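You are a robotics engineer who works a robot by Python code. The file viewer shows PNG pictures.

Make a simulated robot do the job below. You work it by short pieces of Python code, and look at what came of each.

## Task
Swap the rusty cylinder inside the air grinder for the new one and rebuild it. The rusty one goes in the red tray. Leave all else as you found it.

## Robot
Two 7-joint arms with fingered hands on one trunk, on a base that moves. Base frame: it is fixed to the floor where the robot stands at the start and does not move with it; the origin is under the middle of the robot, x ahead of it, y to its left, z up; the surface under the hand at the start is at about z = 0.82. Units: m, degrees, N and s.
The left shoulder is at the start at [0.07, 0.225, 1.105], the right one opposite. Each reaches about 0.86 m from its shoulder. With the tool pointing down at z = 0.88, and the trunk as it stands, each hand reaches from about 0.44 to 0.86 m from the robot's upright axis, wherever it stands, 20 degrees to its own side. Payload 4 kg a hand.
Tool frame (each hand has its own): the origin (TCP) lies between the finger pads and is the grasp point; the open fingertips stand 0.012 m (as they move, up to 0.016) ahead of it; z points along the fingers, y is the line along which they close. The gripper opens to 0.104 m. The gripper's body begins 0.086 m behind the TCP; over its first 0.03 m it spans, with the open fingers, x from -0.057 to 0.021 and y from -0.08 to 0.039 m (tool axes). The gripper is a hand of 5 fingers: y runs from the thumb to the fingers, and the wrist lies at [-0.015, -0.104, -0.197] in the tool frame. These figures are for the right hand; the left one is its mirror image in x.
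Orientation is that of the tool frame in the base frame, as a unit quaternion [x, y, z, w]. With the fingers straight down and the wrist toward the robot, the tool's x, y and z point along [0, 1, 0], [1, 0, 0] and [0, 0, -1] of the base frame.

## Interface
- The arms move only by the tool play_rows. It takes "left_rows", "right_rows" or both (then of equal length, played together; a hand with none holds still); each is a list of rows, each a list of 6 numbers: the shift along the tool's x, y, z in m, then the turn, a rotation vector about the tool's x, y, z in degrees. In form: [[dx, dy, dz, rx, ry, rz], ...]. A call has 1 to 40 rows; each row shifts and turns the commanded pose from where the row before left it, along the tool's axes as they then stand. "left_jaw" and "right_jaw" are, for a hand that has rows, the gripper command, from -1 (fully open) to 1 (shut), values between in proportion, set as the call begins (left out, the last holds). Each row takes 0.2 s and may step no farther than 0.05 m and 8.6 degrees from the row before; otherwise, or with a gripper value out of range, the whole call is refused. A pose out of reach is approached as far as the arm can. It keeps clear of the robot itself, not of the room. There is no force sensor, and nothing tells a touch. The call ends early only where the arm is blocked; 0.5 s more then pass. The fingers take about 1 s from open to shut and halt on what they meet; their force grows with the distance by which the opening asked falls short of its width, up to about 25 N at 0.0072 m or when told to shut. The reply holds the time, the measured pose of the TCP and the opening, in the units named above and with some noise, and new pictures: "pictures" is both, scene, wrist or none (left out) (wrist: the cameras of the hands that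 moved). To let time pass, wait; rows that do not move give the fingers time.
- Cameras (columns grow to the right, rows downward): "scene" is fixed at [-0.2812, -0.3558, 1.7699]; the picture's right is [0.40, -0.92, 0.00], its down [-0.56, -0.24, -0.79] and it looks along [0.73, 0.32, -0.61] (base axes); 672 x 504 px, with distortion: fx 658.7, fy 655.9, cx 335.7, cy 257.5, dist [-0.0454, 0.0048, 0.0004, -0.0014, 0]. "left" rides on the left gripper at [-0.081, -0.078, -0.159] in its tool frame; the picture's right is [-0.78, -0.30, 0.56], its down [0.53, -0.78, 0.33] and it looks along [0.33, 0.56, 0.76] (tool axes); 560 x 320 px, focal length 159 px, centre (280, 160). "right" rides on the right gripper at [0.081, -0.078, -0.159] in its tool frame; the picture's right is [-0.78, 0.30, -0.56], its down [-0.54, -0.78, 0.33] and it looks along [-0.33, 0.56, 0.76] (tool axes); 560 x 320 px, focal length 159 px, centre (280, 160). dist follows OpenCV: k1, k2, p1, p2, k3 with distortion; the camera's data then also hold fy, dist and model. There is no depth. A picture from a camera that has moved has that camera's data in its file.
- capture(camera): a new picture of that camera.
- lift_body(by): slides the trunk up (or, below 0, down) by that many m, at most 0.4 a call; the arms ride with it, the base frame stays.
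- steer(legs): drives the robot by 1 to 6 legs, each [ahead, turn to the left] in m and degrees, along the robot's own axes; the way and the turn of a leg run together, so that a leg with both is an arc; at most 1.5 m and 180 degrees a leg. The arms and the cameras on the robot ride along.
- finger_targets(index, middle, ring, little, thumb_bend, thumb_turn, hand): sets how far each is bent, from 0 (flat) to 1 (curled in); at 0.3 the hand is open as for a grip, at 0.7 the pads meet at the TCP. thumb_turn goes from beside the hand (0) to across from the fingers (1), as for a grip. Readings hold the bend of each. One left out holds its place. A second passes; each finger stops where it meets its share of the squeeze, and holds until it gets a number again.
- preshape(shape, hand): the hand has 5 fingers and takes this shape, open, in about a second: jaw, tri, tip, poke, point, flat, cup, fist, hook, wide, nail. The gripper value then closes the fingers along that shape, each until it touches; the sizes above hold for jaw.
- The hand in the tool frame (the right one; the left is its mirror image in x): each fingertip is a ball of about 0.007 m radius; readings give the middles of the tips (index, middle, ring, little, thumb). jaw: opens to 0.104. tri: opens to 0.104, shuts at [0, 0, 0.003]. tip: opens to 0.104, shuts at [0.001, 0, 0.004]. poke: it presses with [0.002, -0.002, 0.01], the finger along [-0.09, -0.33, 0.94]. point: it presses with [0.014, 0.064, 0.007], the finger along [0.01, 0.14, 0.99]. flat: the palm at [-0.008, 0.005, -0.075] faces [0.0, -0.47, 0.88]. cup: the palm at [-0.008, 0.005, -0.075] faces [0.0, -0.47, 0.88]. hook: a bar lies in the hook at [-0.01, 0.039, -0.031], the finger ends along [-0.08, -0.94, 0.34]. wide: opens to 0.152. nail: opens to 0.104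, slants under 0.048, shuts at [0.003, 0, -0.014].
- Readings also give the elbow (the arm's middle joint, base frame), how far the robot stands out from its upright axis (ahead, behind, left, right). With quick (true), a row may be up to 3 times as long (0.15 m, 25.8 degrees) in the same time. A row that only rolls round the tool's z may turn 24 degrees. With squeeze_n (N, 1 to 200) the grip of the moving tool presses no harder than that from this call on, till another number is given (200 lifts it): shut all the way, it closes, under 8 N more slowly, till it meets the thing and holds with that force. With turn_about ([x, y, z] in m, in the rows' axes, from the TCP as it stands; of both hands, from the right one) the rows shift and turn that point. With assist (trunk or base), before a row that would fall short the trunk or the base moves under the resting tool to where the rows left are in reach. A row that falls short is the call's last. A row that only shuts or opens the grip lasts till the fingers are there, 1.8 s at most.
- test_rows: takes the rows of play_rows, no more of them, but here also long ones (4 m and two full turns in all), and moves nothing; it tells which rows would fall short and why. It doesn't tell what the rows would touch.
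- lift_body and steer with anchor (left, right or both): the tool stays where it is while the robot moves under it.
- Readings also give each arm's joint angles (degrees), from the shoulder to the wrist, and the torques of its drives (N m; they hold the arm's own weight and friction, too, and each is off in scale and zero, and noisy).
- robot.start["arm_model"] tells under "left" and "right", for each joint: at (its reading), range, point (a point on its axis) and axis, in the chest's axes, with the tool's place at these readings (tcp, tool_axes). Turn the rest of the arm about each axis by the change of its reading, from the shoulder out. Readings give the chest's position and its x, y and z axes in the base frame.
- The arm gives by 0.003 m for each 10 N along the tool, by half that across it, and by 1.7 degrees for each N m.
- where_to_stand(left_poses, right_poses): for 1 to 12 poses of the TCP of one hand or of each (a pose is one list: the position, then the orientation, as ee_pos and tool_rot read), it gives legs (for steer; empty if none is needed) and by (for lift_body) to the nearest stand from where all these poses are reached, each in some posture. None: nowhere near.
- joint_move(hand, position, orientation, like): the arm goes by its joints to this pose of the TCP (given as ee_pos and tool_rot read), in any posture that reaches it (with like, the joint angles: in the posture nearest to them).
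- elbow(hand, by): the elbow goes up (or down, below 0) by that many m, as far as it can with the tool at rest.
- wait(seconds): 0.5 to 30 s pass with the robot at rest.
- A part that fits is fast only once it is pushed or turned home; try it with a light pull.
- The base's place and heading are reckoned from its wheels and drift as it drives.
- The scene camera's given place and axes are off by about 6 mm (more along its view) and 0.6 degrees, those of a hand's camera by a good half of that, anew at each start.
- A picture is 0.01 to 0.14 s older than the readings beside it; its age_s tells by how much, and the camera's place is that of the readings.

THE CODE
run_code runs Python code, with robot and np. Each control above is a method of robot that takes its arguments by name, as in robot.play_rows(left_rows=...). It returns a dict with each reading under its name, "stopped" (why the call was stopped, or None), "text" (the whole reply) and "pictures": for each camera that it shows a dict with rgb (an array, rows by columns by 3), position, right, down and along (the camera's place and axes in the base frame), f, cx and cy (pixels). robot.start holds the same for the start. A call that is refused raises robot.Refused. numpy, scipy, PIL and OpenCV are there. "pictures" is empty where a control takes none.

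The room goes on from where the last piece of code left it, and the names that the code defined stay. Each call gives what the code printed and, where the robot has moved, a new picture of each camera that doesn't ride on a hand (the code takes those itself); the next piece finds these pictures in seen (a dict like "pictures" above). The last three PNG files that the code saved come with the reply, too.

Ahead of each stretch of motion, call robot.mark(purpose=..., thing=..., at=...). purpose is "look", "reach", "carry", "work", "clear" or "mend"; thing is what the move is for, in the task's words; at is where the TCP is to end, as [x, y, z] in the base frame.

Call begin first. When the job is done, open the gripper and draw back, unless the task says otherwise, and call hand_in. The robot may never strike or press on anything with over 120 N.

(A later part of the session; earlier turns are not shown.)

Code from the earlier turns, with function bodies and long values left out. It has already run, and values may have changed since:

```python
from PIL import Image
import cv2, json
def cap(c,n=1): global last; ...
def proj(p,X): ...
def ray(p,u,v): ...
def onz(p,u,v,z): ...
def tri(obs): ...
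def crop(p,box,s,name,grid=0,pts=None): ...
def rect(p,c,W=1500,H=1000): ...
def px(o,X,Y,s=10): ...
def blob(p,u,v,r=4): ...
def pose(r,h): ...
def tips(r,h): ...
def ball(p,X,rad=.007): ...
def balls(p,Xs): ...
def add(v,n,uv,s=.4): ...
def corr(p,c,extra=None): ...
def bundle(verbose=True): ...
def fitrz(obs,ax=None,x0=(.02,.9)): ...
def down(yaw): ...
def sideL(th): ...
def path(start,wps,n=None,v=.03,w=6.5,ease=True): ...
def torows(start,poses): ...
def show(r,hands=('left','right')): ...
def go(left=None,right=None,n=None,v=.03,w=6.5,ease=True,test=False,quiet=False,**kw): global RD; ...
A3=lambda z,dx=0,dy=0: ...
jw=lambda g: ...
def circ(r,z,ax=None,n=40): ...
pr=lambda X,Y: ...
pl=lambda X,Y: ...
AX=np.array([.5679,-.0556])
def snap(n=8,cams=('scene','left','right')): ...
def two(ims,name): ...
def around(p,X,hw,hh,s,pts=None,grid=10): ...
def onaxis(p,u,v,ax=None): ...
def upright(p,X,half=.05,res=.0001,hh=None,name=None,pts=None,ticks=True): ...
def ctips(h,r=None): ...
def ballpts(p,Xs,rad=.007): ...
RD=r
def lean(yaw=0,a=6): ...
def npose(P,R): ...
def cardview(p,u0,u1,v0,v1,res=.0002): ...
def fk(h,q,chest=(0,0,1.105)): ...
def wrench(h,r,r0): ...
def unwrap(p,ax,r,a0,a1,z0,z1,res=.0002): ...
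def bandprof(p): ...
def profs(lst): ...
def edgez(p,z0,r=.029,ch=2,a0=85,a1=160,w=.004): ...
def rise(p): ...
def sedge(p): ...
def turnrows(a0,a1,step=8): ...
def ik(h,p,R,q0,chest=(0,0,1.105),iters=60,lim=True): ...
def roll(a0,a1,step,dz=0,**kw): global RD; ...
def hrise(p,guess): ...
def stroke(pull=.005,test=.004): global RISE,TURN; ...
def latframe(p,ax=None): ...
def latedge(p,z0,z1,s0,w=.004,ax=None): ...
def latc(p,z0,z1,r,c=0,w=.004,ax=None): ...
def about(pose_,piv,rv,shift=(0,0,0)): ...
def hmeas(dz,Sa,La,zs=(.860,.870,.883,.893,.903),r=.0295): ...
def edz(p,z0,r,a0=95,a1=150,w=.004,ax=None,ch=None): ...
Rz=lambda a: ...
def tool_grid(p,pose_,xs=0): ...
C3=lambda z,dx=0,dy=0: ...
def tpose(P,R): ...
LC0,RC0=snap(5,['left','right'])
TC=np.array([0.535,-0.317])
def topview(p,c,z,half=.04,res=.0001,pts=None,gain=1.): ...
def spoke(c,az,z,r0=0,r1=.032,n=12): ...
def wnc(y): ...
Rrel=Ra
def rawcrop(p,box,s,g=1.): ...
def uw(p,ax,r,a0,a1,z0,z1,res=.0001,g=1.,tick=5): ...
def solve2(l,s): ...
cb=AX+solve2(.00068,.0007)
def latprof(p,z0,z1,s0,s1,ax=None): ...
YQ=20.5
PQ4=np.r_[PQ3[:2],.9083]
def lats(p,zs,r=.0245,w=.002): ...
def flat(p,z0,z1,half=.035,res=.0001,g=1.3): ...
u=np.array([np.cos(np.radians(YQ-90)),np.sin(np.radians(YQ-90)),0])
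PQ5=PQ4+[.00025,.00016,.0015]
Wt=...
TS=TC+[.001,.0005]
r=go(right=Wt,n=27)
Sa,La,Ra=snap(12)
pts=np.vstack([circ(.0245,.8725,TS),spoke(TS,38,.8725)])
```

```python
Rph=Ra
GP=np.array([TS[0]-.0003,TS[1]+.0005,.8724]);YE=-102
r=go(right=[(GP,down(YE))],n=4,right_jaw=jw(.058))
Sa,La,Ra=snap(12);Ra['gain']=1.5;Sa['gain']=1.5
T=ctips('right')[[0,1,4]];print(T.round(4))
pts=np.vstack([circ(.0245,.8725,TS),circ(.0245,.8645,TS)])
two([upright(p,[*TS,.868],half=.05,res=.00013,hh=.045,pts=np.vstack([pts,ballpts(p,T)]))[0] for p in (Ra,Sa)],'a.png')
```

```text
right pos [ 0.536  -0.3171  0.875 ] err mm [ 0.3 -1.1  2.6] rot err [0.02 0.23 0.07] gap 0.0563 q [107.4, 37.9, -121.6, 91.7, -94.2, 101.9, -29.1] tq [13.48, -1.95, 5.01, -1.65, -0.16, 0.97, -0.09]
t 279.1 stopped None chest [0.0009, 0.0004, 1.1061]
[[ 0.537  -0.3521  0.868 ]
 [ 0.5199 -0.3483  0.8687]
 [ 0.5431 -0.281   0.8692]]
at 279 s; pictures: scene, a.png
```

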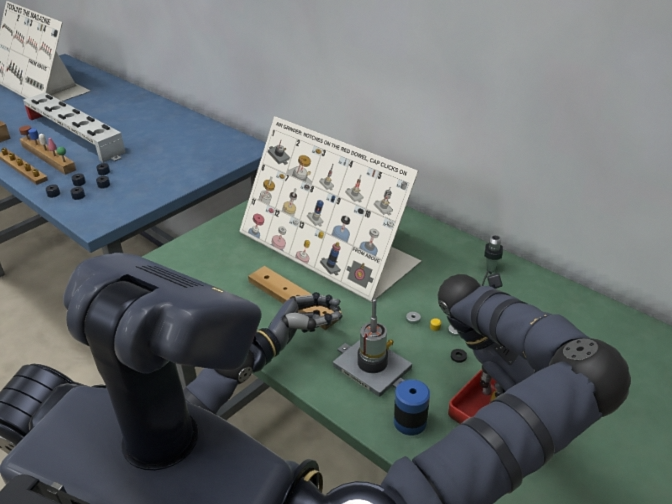

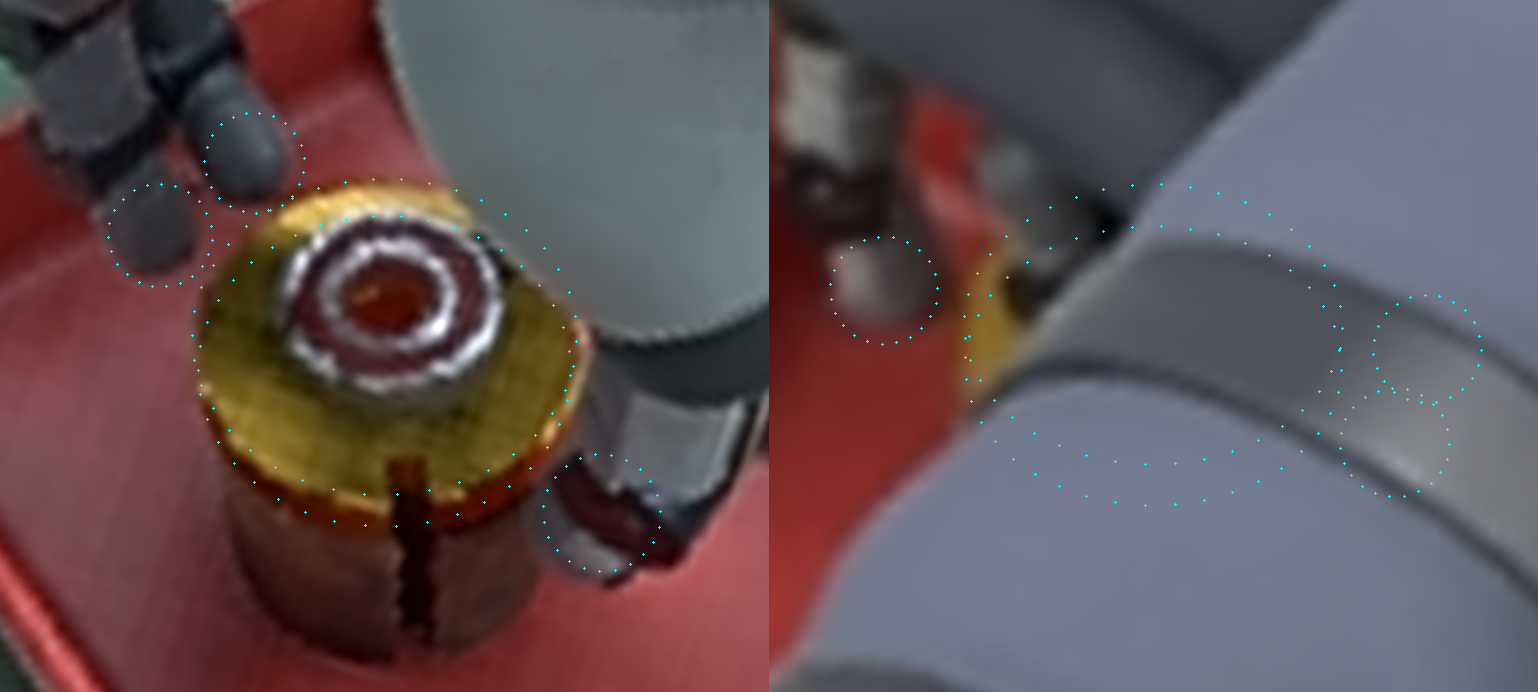

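```python
r=go(right=[(GP,down(YE))],n=1,right_jaw=1,squeeze_n=9);print(r['right_fingertips'])
Rp1,=snap(8,['right'])
robot.mark(purpose="carry",thing="end plate with the bearing, notch on the red dowel",at=list(C3(.9275).round(4)))
r=go(right=[(GP+[0,0,.012],down(YE))],n=3);print(r['right_fingertips'])
Sa,La,Ra=snap(8);Ra['gain']=1.5;Rp1['gain']=1.5
two([upright(p,[*TS,.868+d],half=.05,res=.00013,hh=.05)[0] for p,d in ((Rp1,0),(Ra,.012))],'a.png')
```

```text
right pos [ 0.5353 -0.3174  0.8747] err mm [-0.4 -1.4  2.3] rot err [0.02 0.23 0.07] gap 0.0445 q [107.4, 37.9, -121.6, 91.8, -94.2, 101.9, -29.0] tq [13.12, -2.36, 4.8, -1.82, -0.17, 1.14, -0.02]
t 280.2 stopped None chest [0.0011, 0.0006, 1.1061]
[[0.0092, 0.0274, 0.0038], [-0.0093, 0.029, 0.0039], [-0.0243, -0.0072, -0.0577], [-0.0364, -0.0078, -0.0639], [0.0003, -0.0301, 0.0026]]
right pos [ 0.5356 -0.3175  0.8861] err mm [-0.1 -1.5  1.7] rot err [0.02 0.23 0.07] gap 0.0429 q [108.6, 38.1, -121.1, 92.1, -93.6, 103.1, -29.6] tq [14.04, -2.57, 5.27, -2.29, -0.14, 1.27, -0.02]
t 281.3 stopped None chest [0.0011, 0.0002, 1.1061]
[[0.0092, 0.0274, 0.0038], [-0.0087, 0.0274, 0.0038], [-0.0249, -0.0063, -0.0651], [-0.0354, -0.0059, -0.0698], [0.0003, -0.0301, 0.0026]]
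at 281 s; pictures: scene, a.png
```

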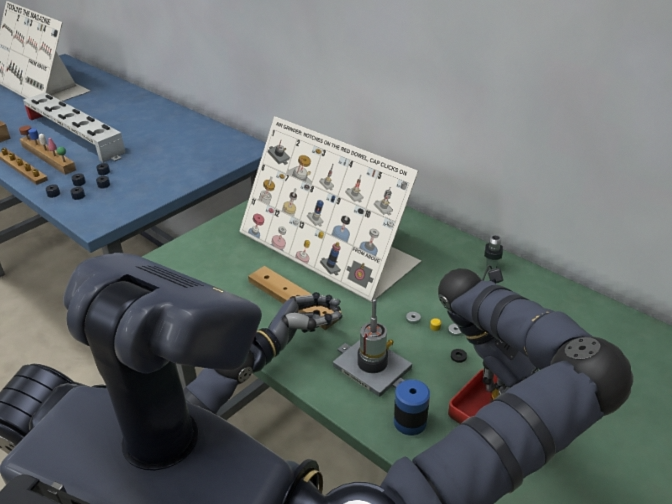

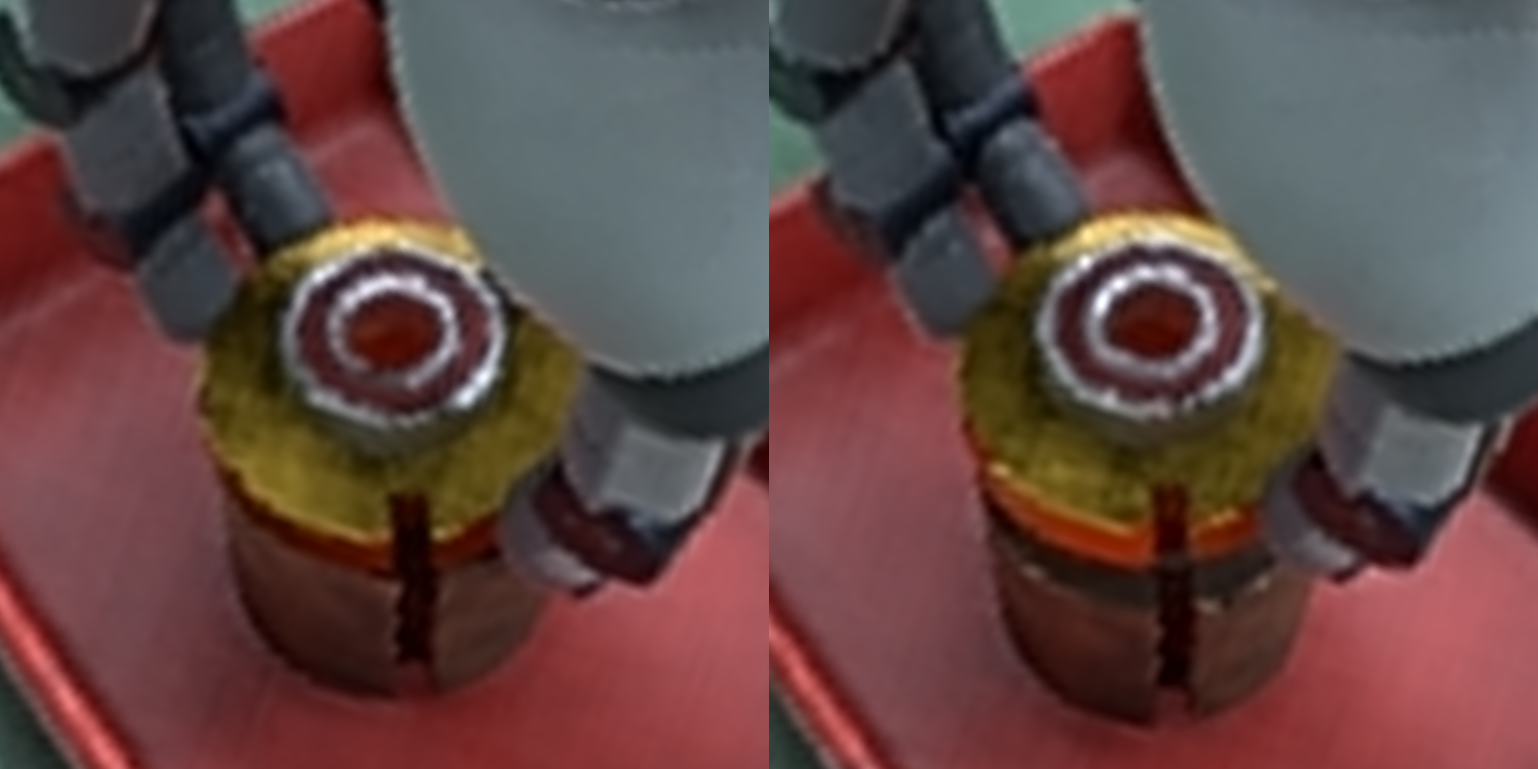

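```python
YF=20
PH=C3(1.012)+[.0000,-.0004,0]
W=[(GP+[0,.005,.045],down(YE+6)),([.547,-.23,.99],down(-55)),([.563,-.11,1.022],down(0)),(PH+[0,-.005,.006],down(YF-2)),(PH,down(YF))]
go(right=W,test=True)
r=go(right=W,n=28);print(r['right_fingertips'])
Sa,La,Ra=snap(12);La['gain']=1.4;Sa['gain']=1.5;Ra['gain']=1.2
two([flat(La,.97,1.04),flat(Sa,.97,1.04,g=1.5)],'a.png')
zt=1.012
two([topview(Ra,AX,zt,.035,.0001,np.vstack([circ(.0245,zt,cb),spoke(cb,160.3,zt)]),1.1),topview(Ra,AX,zt+.008,.035,.0001,circ(.014,zt+.008,cb),1.1)],'b.png')
```

```text
24 every row is in reach
right fingertips at the last pose, as now bent (base frame): [[0.591, -0.039, 1.01], [0.597, -0.056, 1.01], [0.571, -0.083, 1.079], [0.575, -0.093, 1.084], [0.54, -0.067, 1.011]]
right pos [ 0.5683 -0.0581  1.013 ] err mm [ 1.  -1.6  1. ] rot err [ 0.23  0.12 -0.05] gap 0.0421 q [114.6, 32.4, -102.7, 101.9, -99.0, 62.7, -125.1] tq [13.51, -1.55, 7.08, -2.78, -0.3, -0.83, -0.1]
t 287.3 stopped None chest [0.0001, 0.0003, 1.1048]
[[0.0092, 0.0274, 0.0038], [-0.0087, 0.0274, 0.0038], [-0.0247, -0.0053, -0.0652], [-0.0372, -0.0058, -0.0706], [0.0015, -0.0311, 0.0022]]
at 287 s; pictures: scene, a.png, b.png
```

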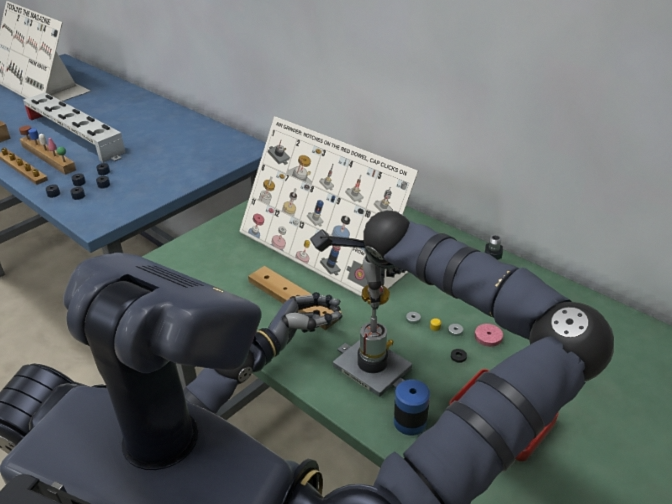

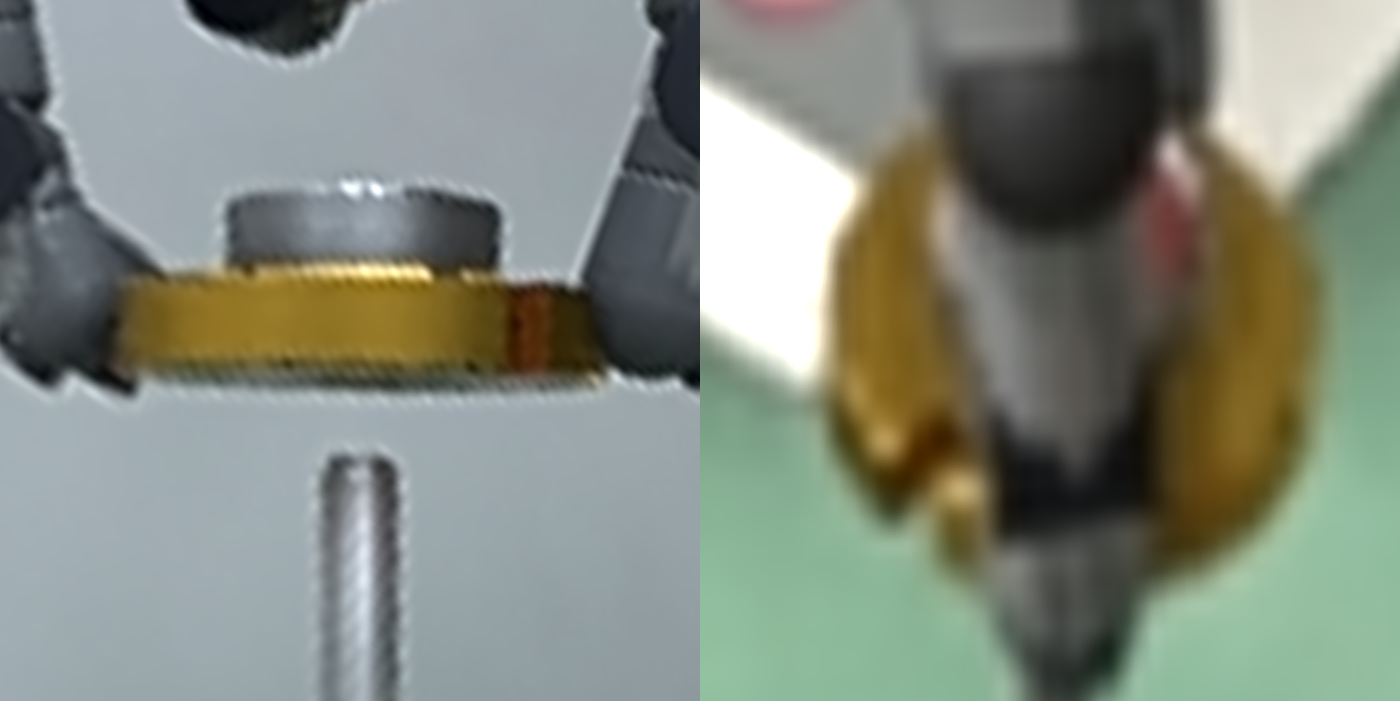

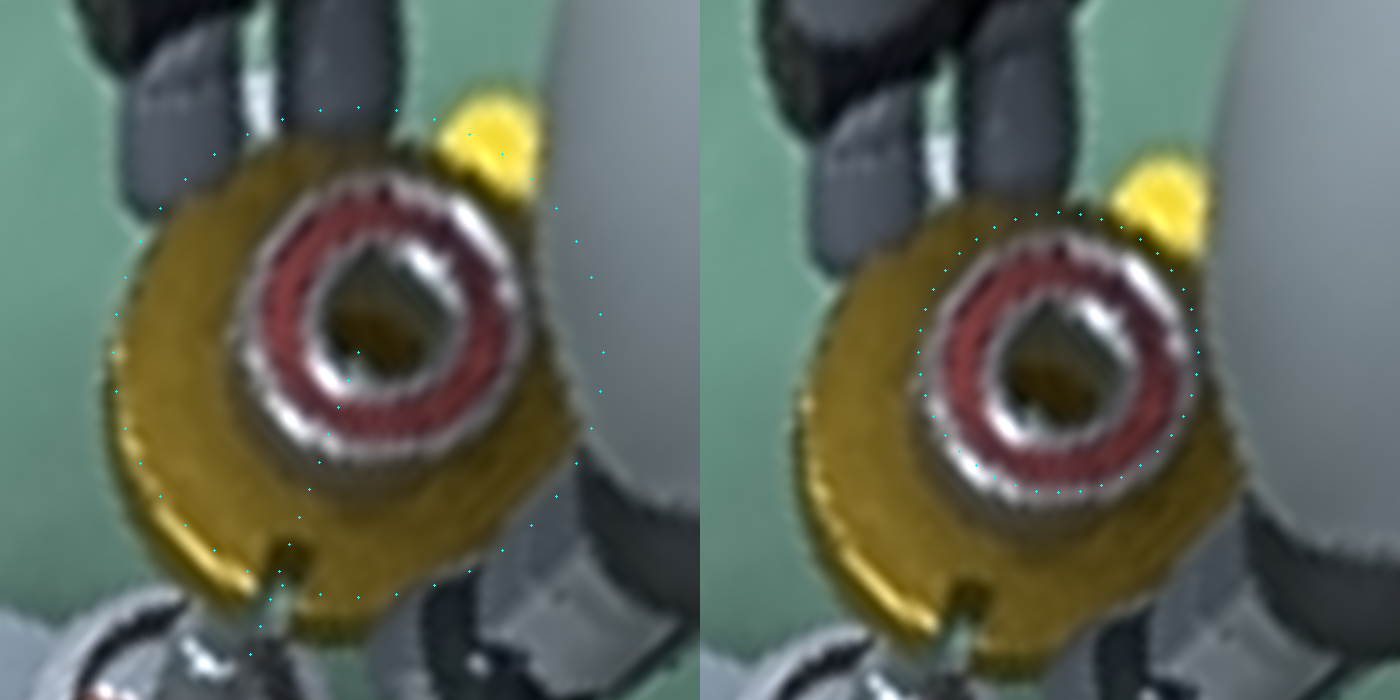

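```python
def prof(p,z0,z1,s0,s1,name=None):
    s,g=latprof(p,z0,z1,s0,s1);return s,g
print('L bearing',latc(La,1.0135,1.019,.014,c=.001,w=.003),'spindle',latc(La,.975,.99,.004,c=.001,w=.0015),'shaft',latc(La,.93,.948,.006,c=.001,w=.002),'base',latc(La,.834,.850,.029),'cyl',latc(La,.885,.91,.0245,c=.001))
print('S plate',latc(Sa,1.004,1.010,.0245,c=.002),'spindle',latc(Sa,.956,.968,.004,c=.001,w=.0025),'shaft',latc(Sa,.935,.948,.006,c=.001,w=.003),'base',latc(Sa,.834,.850,.029),'cyl',latc(Sa,.895,.912,.0245,c=.001))
two([flat(La,.90,1.03,res=.00012),flat(Sa,.90,1.03,res=.00012,g=1.5)],'a.png')
```

```text
L bearing (np.float64(1.28), np.float64(27.4)) spindle (np.float64(0.92), np.float64(7.7)) shaft (np.float64(0.62), np.float64(12.1)) base (np.float64(0.69), np.float64(58.5)) cyl (np.float64(1.79), np.float64(49.7))
S plate (np.float64(2.41), np.float64(49.4)) spindle (np.float64(0.45), np.float64(7.2)) shaft (np.float64(0.07), np.float64(12.4)) base (np.float64(0.01), np.float64(56.5)) cyl (np.float64(0.69), np.float64(50.8))
at 287 s; pictures: a.png
```

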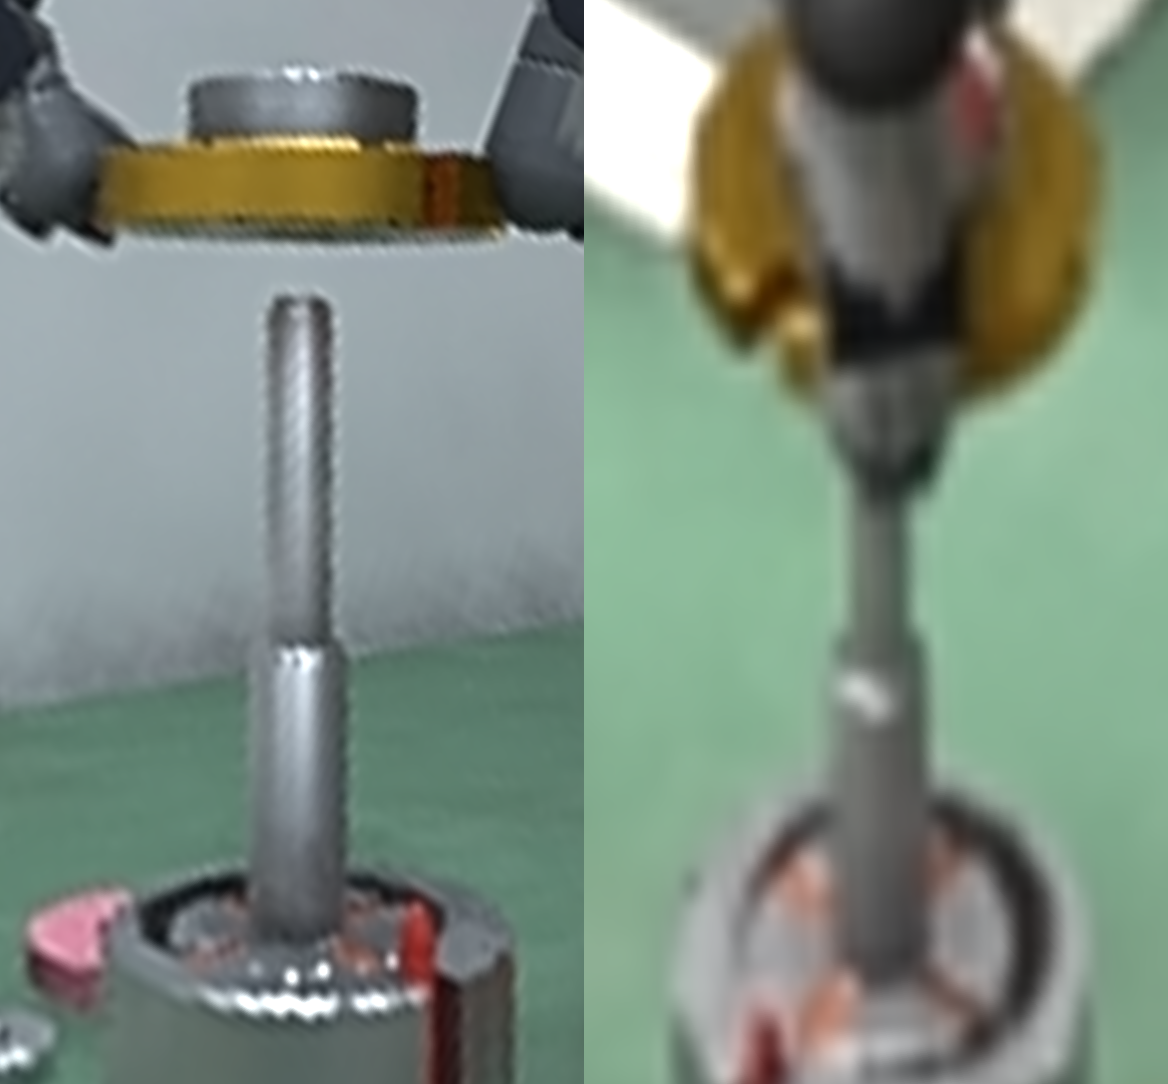

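```python
d=solve2(-.00055,-.0020);print(d)
PH2=PH+[*d,0]
r0=RD
r=go(right=[(PH2-[0,0,.004],down(YF)),(PH2-[0,0,.046],down(YF))],n=10);print(r['right_fingertips'])
Sa,La,Ra=snap(12)
print('L bearing',latc(La,.968,.973,.014,c=.001,w=.003),'spindle',latc(La,.980,.99,.004,c=.001,w=.0015),'shaft',latc(La,.93,.948,.006,c=.001,w=.002))
print('S plate',latc(Sa,.958,.964,.0245,c=.001),'base',latc(Sa,.834,.850,.029),'cyl',latc(Sa,.895,.912,.0245,c=.001))
two([flat(La,.89,1.0,res=.00012),flat(Sa,.89,1.0,res=.00012,g=1.5)],'a.png')
zt=.9645
topview(Ra,AX,zt+.008,.035,.0001,None,1.1).save('b.png')
```

```text
[-0.00056753  0.00192035]
right pos [ 0.5682 -0.0553  0.9681] err mm [ 1.5 -0.7  2.1] rot err [ 0.16  0.03 -0.05] gap 0.042 q [111.3, 32.0, -106.1, 103.8, -104.9, 59.1, -120.8] tq [13.41, -1.59, 6.52, -2.14, -0.38, -0.63, -0.03]
t 289.6 stopped None chest [0.0001, 0.0001, 1.105]
[[0.0092, 0.0274, 0.0038], [-0.0087, 0.0274, 0.0038], [-0.0247, -0.0053, -0.0652], [-0.0372, -0.0058, -0.0706], [0.0003, -0.0311, 0.0027]]
L bearing (np.float64(-0.39), np.float64(27.4)) spindle (np.float64(0.75), np.float64(7.7)) shaft (np.float64(0.39), np.float64(12.2))
S plate (np.float64(0.93), np.float64(48.7)) base (np.float64(0.08), np.float64(56.7)) cyl (np.float64(0.68), np.float64(50.8))
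at 290 s; pictures: scene, a.png, b.png
```

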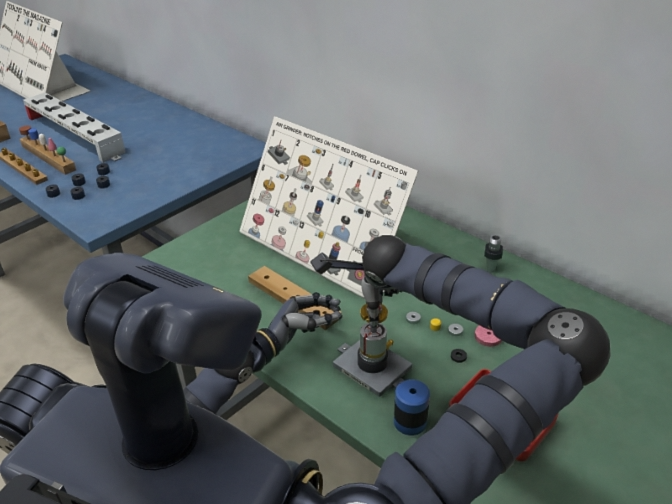

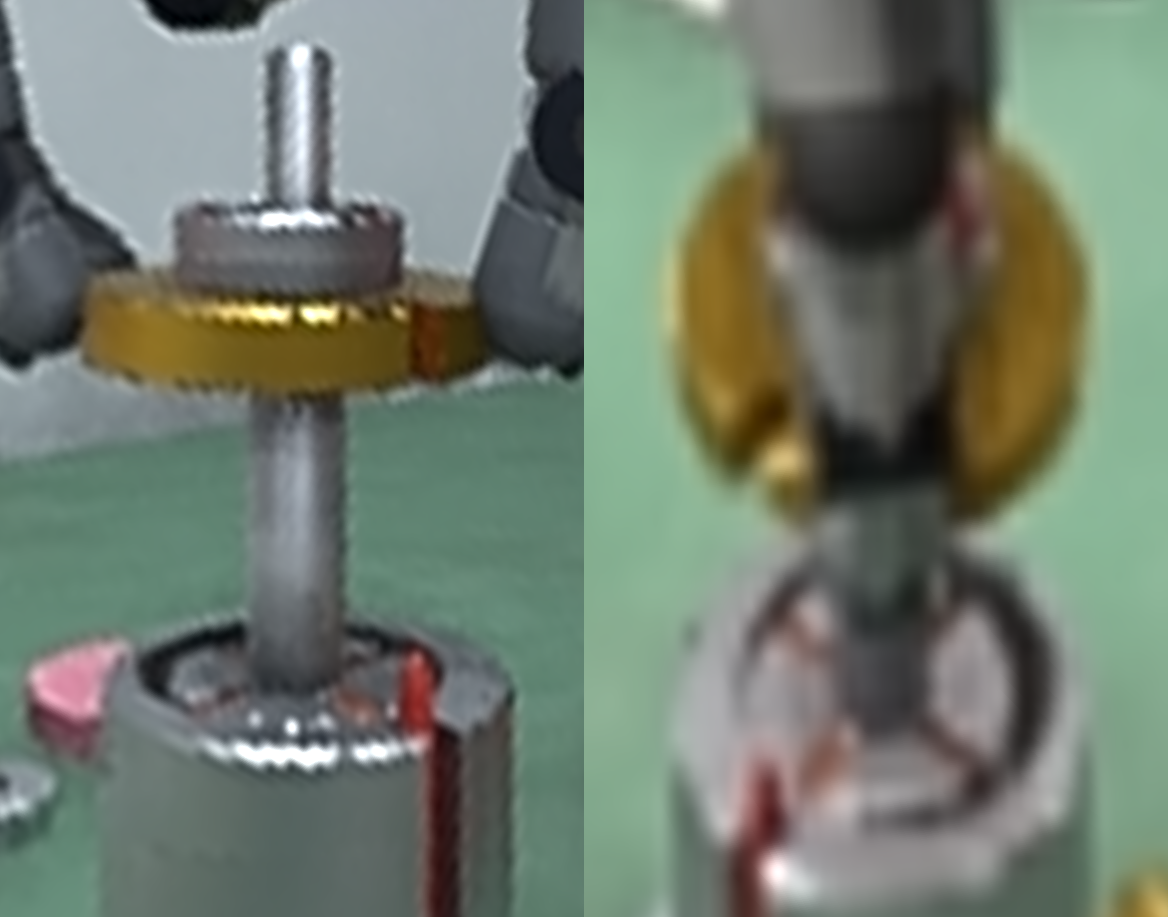

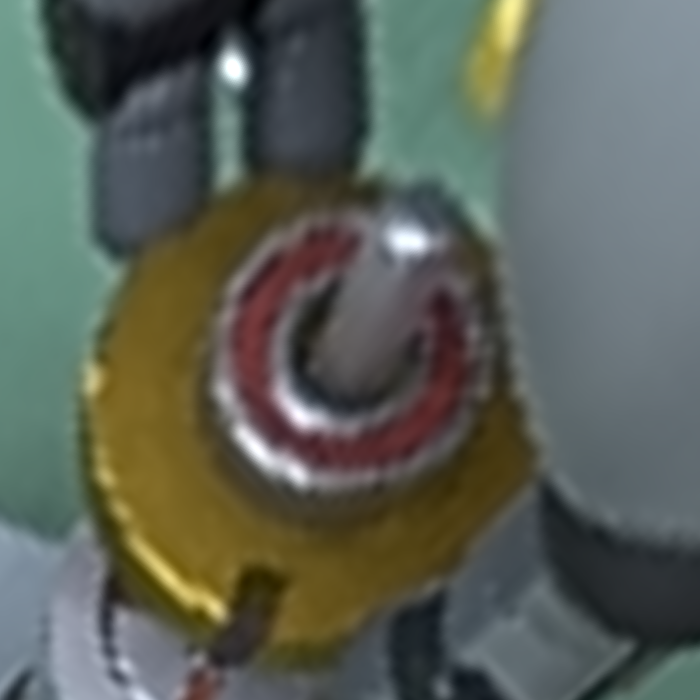

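```python
d=solve2(.0009,-.0005);print(d)
PH3=PH2+[*d,-.046]
r0=RD
r=go(right=[(PH3-[0,0,.001],down(YF)),(PH3-[0,0,.027],down(YF))],n=10);print(r['right_fingertips'])
Sa,La,Ra=snap(12)
print('L bearing',latc(La,.940,.945,.014,c=.001,w=.003),'spindle',latc(La,.980,.99,.004,c=.001,w=.0015))
print('S plate',latc(Sa,.931,.937,.0245,c=.001),'base',latc(Sa,.834,.850,.029),'cyl',latc(Sa,.895,.912,.0245,c=.001))
two([flat(La,.89,1.0,res=.00012),flat(Sa,.89,1.0,res=.00012,g=1.5)],'a.png')
two([uw(La,cb,.0245,130,190,.855,.95,g=1.3,res=.0001),uw(La,cb,.0215,130,190,.855,.95,g=1.3,res=.0001),uw(Sa,cb,.0245,130,190,.855,.95,g=1.6,res=.0001),topview(Ra,AX,.9375,.035,.0001,None,1.1)],'b.png')
```

```text
[-0.00114722  0.00012794]
right pos [ 0.566  -0.055   0.9402] err mm [ 0.4 -0.5  1.2] rot err [ 0.16  0.03 -0.05] gap 0.042 q [108.7, 32.0, -107.5, 104.8, -109.0, 57.5, -118.2] tq [13.66, -1.52, 6.63, -1.86, -0.41, -0.62, -0.02]
t 291.9 stopped None chest [0.0001, 0.0001, 1.1049]
[[0.0092, 0.0274, 0.0038], [-0.0091, 0.0281, 0.0022], [-0.0247, -0.0053, -0.0652], [-0.0372, -0.0058, -0.0706], [-0.0001, -0.0298, 0.0035]]
L bearing (np.float64(0.61), np.float64(27.7)) spindle (np.float64(0.94), np.float64(8.1))
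S plate (np.float64(0.03), np.float64(49.6)) base (np.float64(0.09), np.float64(56.7)) cyl (np.float64(0.77), np.float64(50.0))
at 292 s; pictures: scene, a.png, b.png
```

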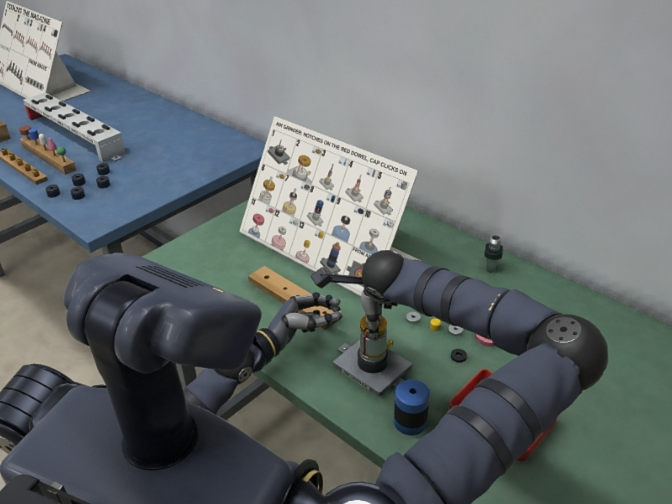

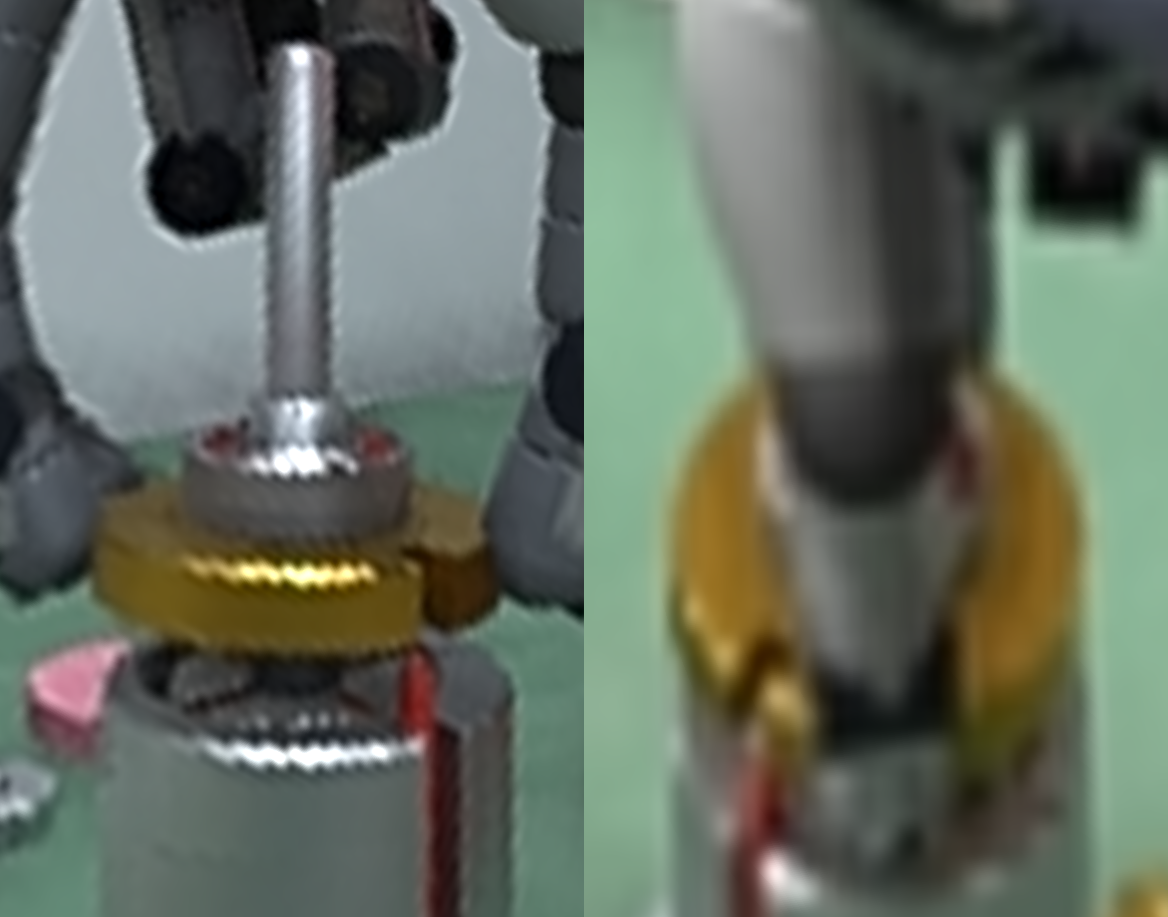

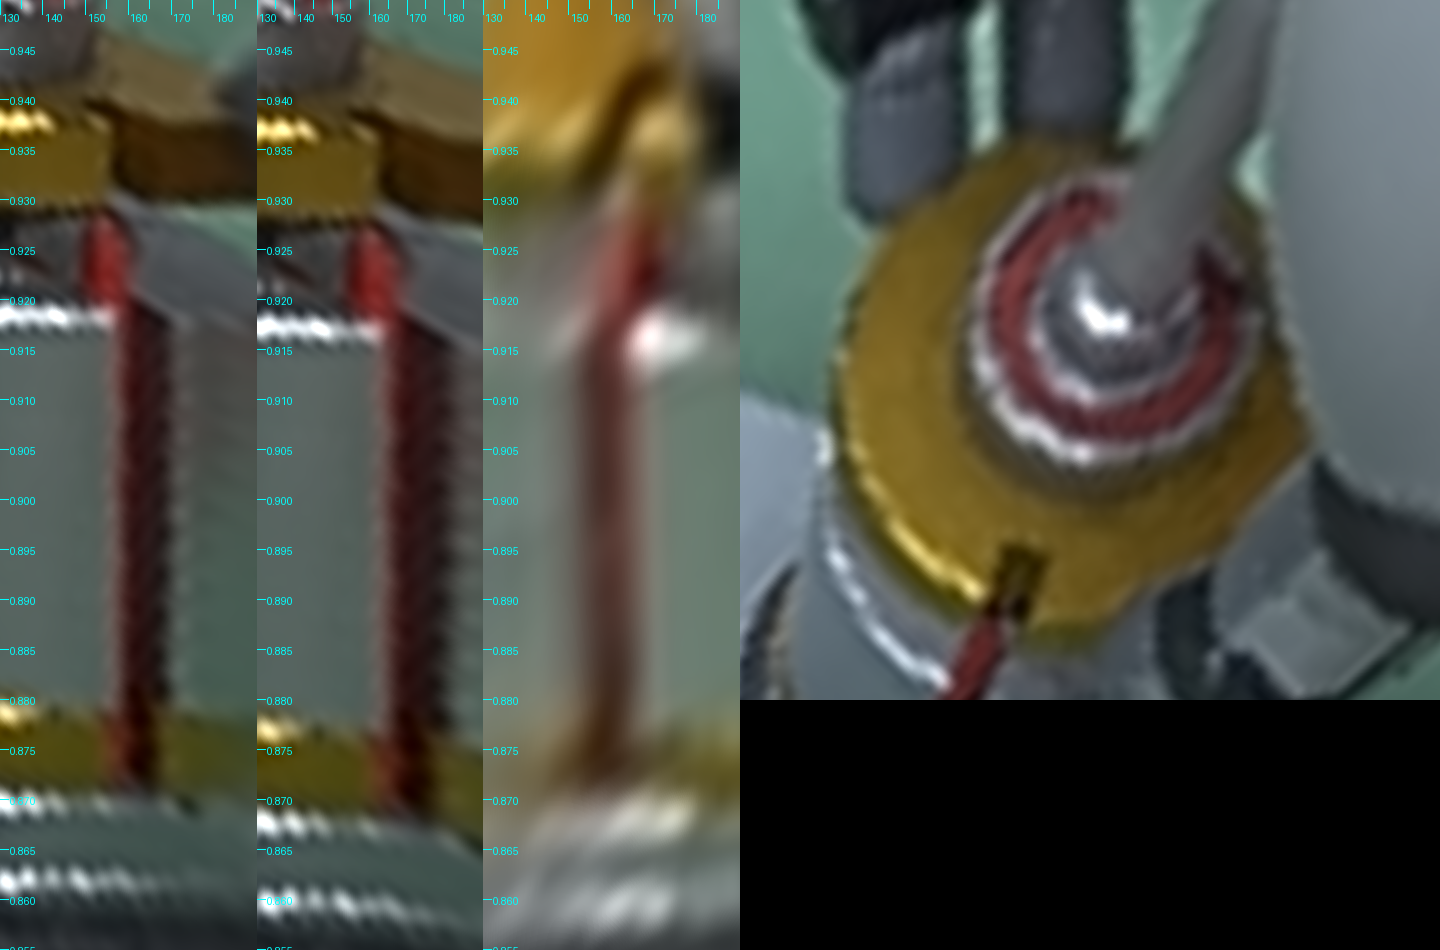

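```python
YF=19.2
PH4=np.r_[PH3[:2],.9277]
r0=RD
r=go(right=[(PH4,down(YF))],n=5);print(r['right_fingertips'],wrench('right',r,r0))
Sa,La,Ra=snap(12)
two([flat(LC0,.86,.96),flat(La,.86,.96)],'a.png')
two([uw(p,cb,.0245,80,190,.85,.95,res=.00012,g=1.3,tick=10) for p in (LC0,La)]+[topview(Ra,AX,.9265,.035,.0001,None,1.1)],'b.png')
print('cyl',latc(La,.885,.905,.0245,c=.001),latc(Sa,.895,.912,.0245,c=.001))
```

```text
right pos [ 0.5667 -0.0549  0.9296] err mm [ 1.1 -0.4  1.9] rot err [0.13 0.19 0.18] gap 0.0421 q [107.6, 31.8, -108.0, 105.0, -110.9, 57.2, -116.6] tq [13.59, -1.63, 6.27, -1.97, -0.21, -0.32, -0.13]
t 293.2 stopped None chest [-0.0001, 0.0001, 1.105]
[[0.009, 0.0268, 0.004], [-0.0091, 0.0281, 0.0022], [-0.0247, -0.0053, -0.0652], [-0.0372, -0.0058, -0.0706], [-0.0001, -0.0298, 0.0035]] [ 0.84  0.27  0.47 -0.38  0.54  0.02]
cyl (np.float64(1.71), np.float64(49.6)) (np.float64(0.61), np.float64(50.2))
at 293 s; pictures: scene, a.png, b.png
```

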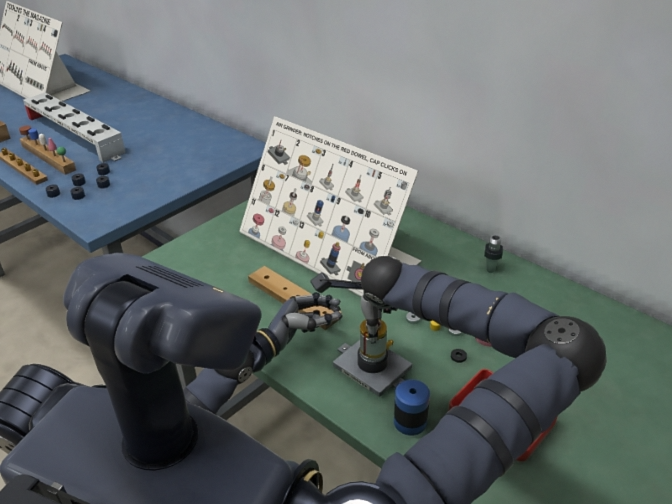

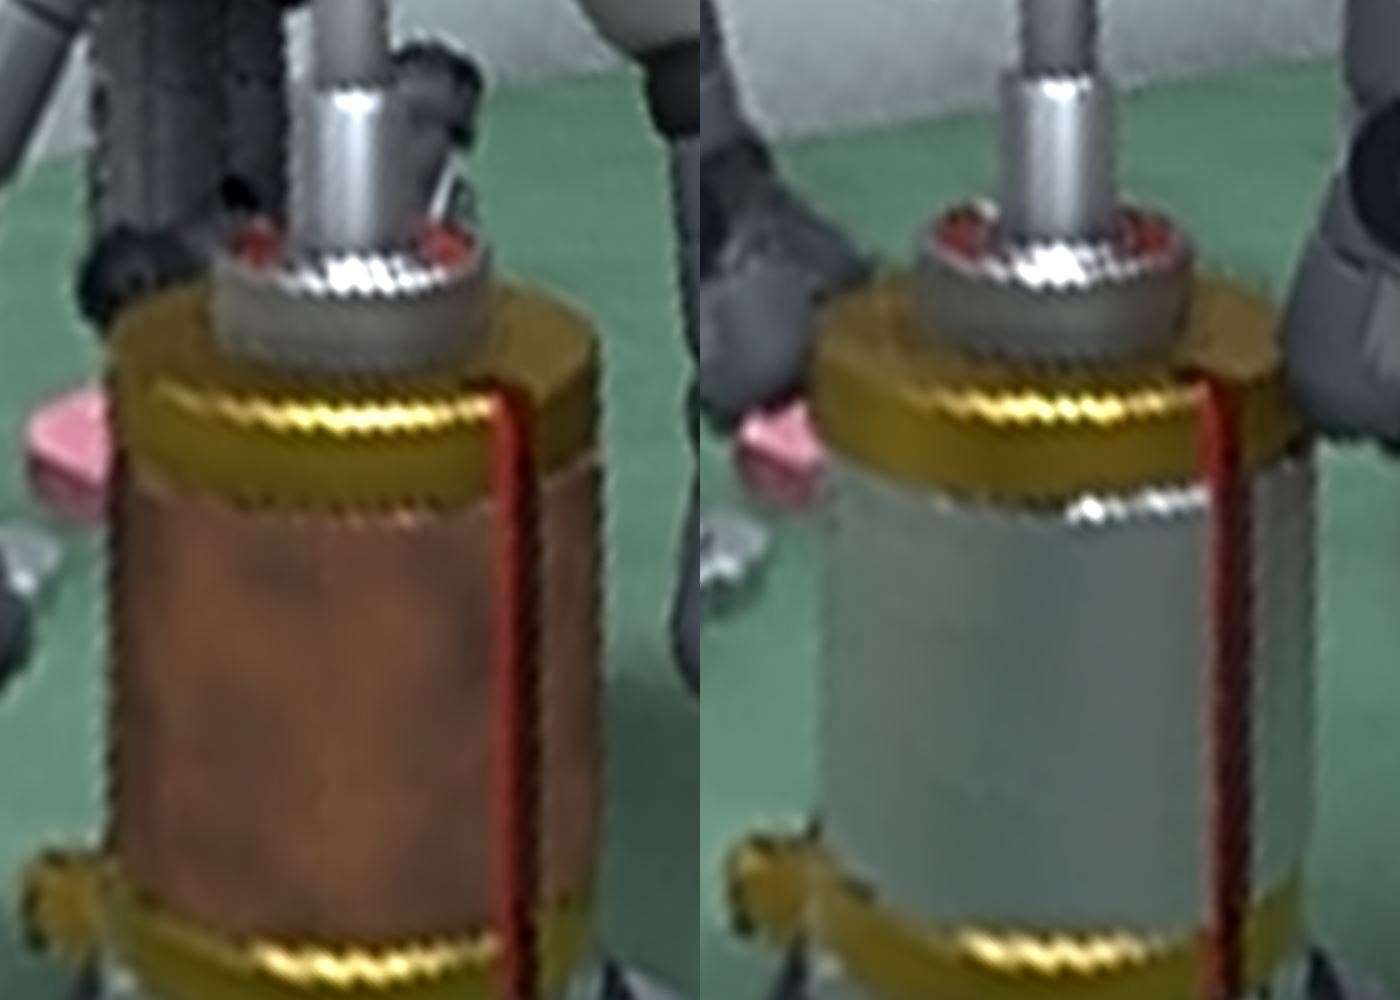

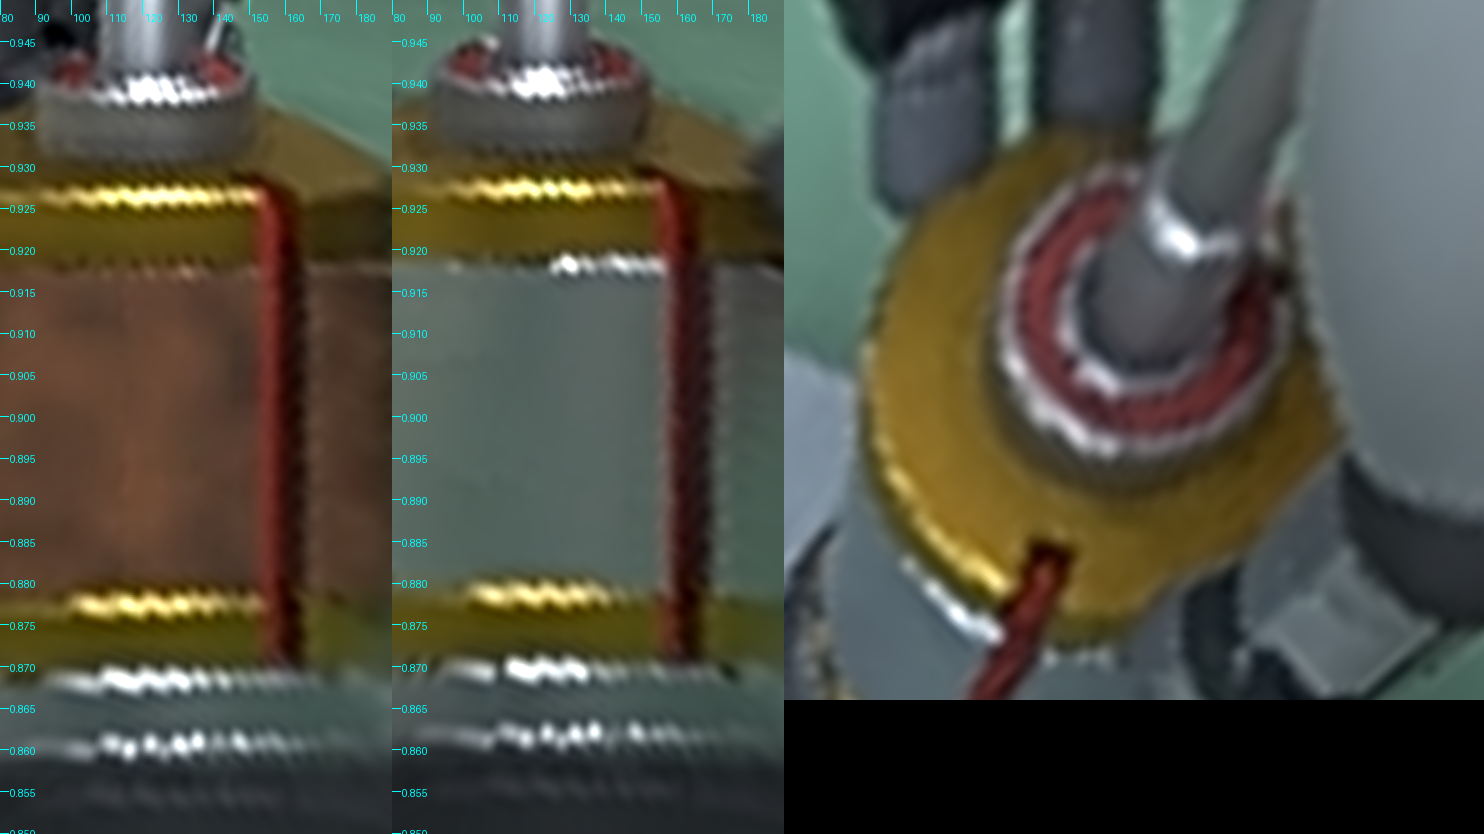

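```python
HC=np.array([.465,-.165])
two([topview(Sa,HC,.907,.045,.00015,np.vstack([circ(.029,.907,HC),circ(.0065,.907,HC,16)]),1.3),topview(Ra,HC,.907,.045,.00015,np.vstack([circ(.029,.907,HC),circ(.0065,.907,HC,16)]),1.3),upright(Sa,[*HC,.865],half=.045,res=.00018,hh=.06,pts=np.vstack([circ(.029,.907,HC),circ(.029,.82,HC)]))[0]],'a.png')
u=np.array([np.cos(np.radians(YF-90)),np.sin(np.radians(YF-90)),0])
def wh(y): return [(PH4+[0,0,.001]+.008*u+[0,0,.012],down(YF)),(PH4+.05*u+[0,0,.035],down(YF)),([.53,-.15,.965],down((YF+y)/2)),([HC[0]+.005,HC[1],.945],down(y)),([*HC,.925],down(y))]
for y in (20,30,45): go(right=wh(y)+[([*HC,.8948],down(y))],test=True)
```

```text
11 every row is in reach
right fingertips at the last pose, as now bent (base frame): [[0.488, -0.148, 0.893], [0.495, -0.165, 0.894], [0.469, -0.191, 0.962], [0.472, -0.203, 0.968], [0.437, -0.176, 0.894]]
11 every row is in reach
right fingertips at the last pose, as now bent (base frame): [[0.484, -0.144, 0.893], [0.494, -0.159, 0.894], [0.474, -0.19, 0.962], [0.479, -0.201, 0.968], [0.439, -0.181, 0.894]]
11 every row is in reach
right fingertips at the last pose, as now bent (base frame): [[0.478, -0.14, 0.893], [0.492, -0.152, 0.894], [0.48, -0.187, 0.962], [0.487, -0.196, 0.968], [0.444, -0.187, 0.894]]
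at 293 s; pictures: scene, a.png
```

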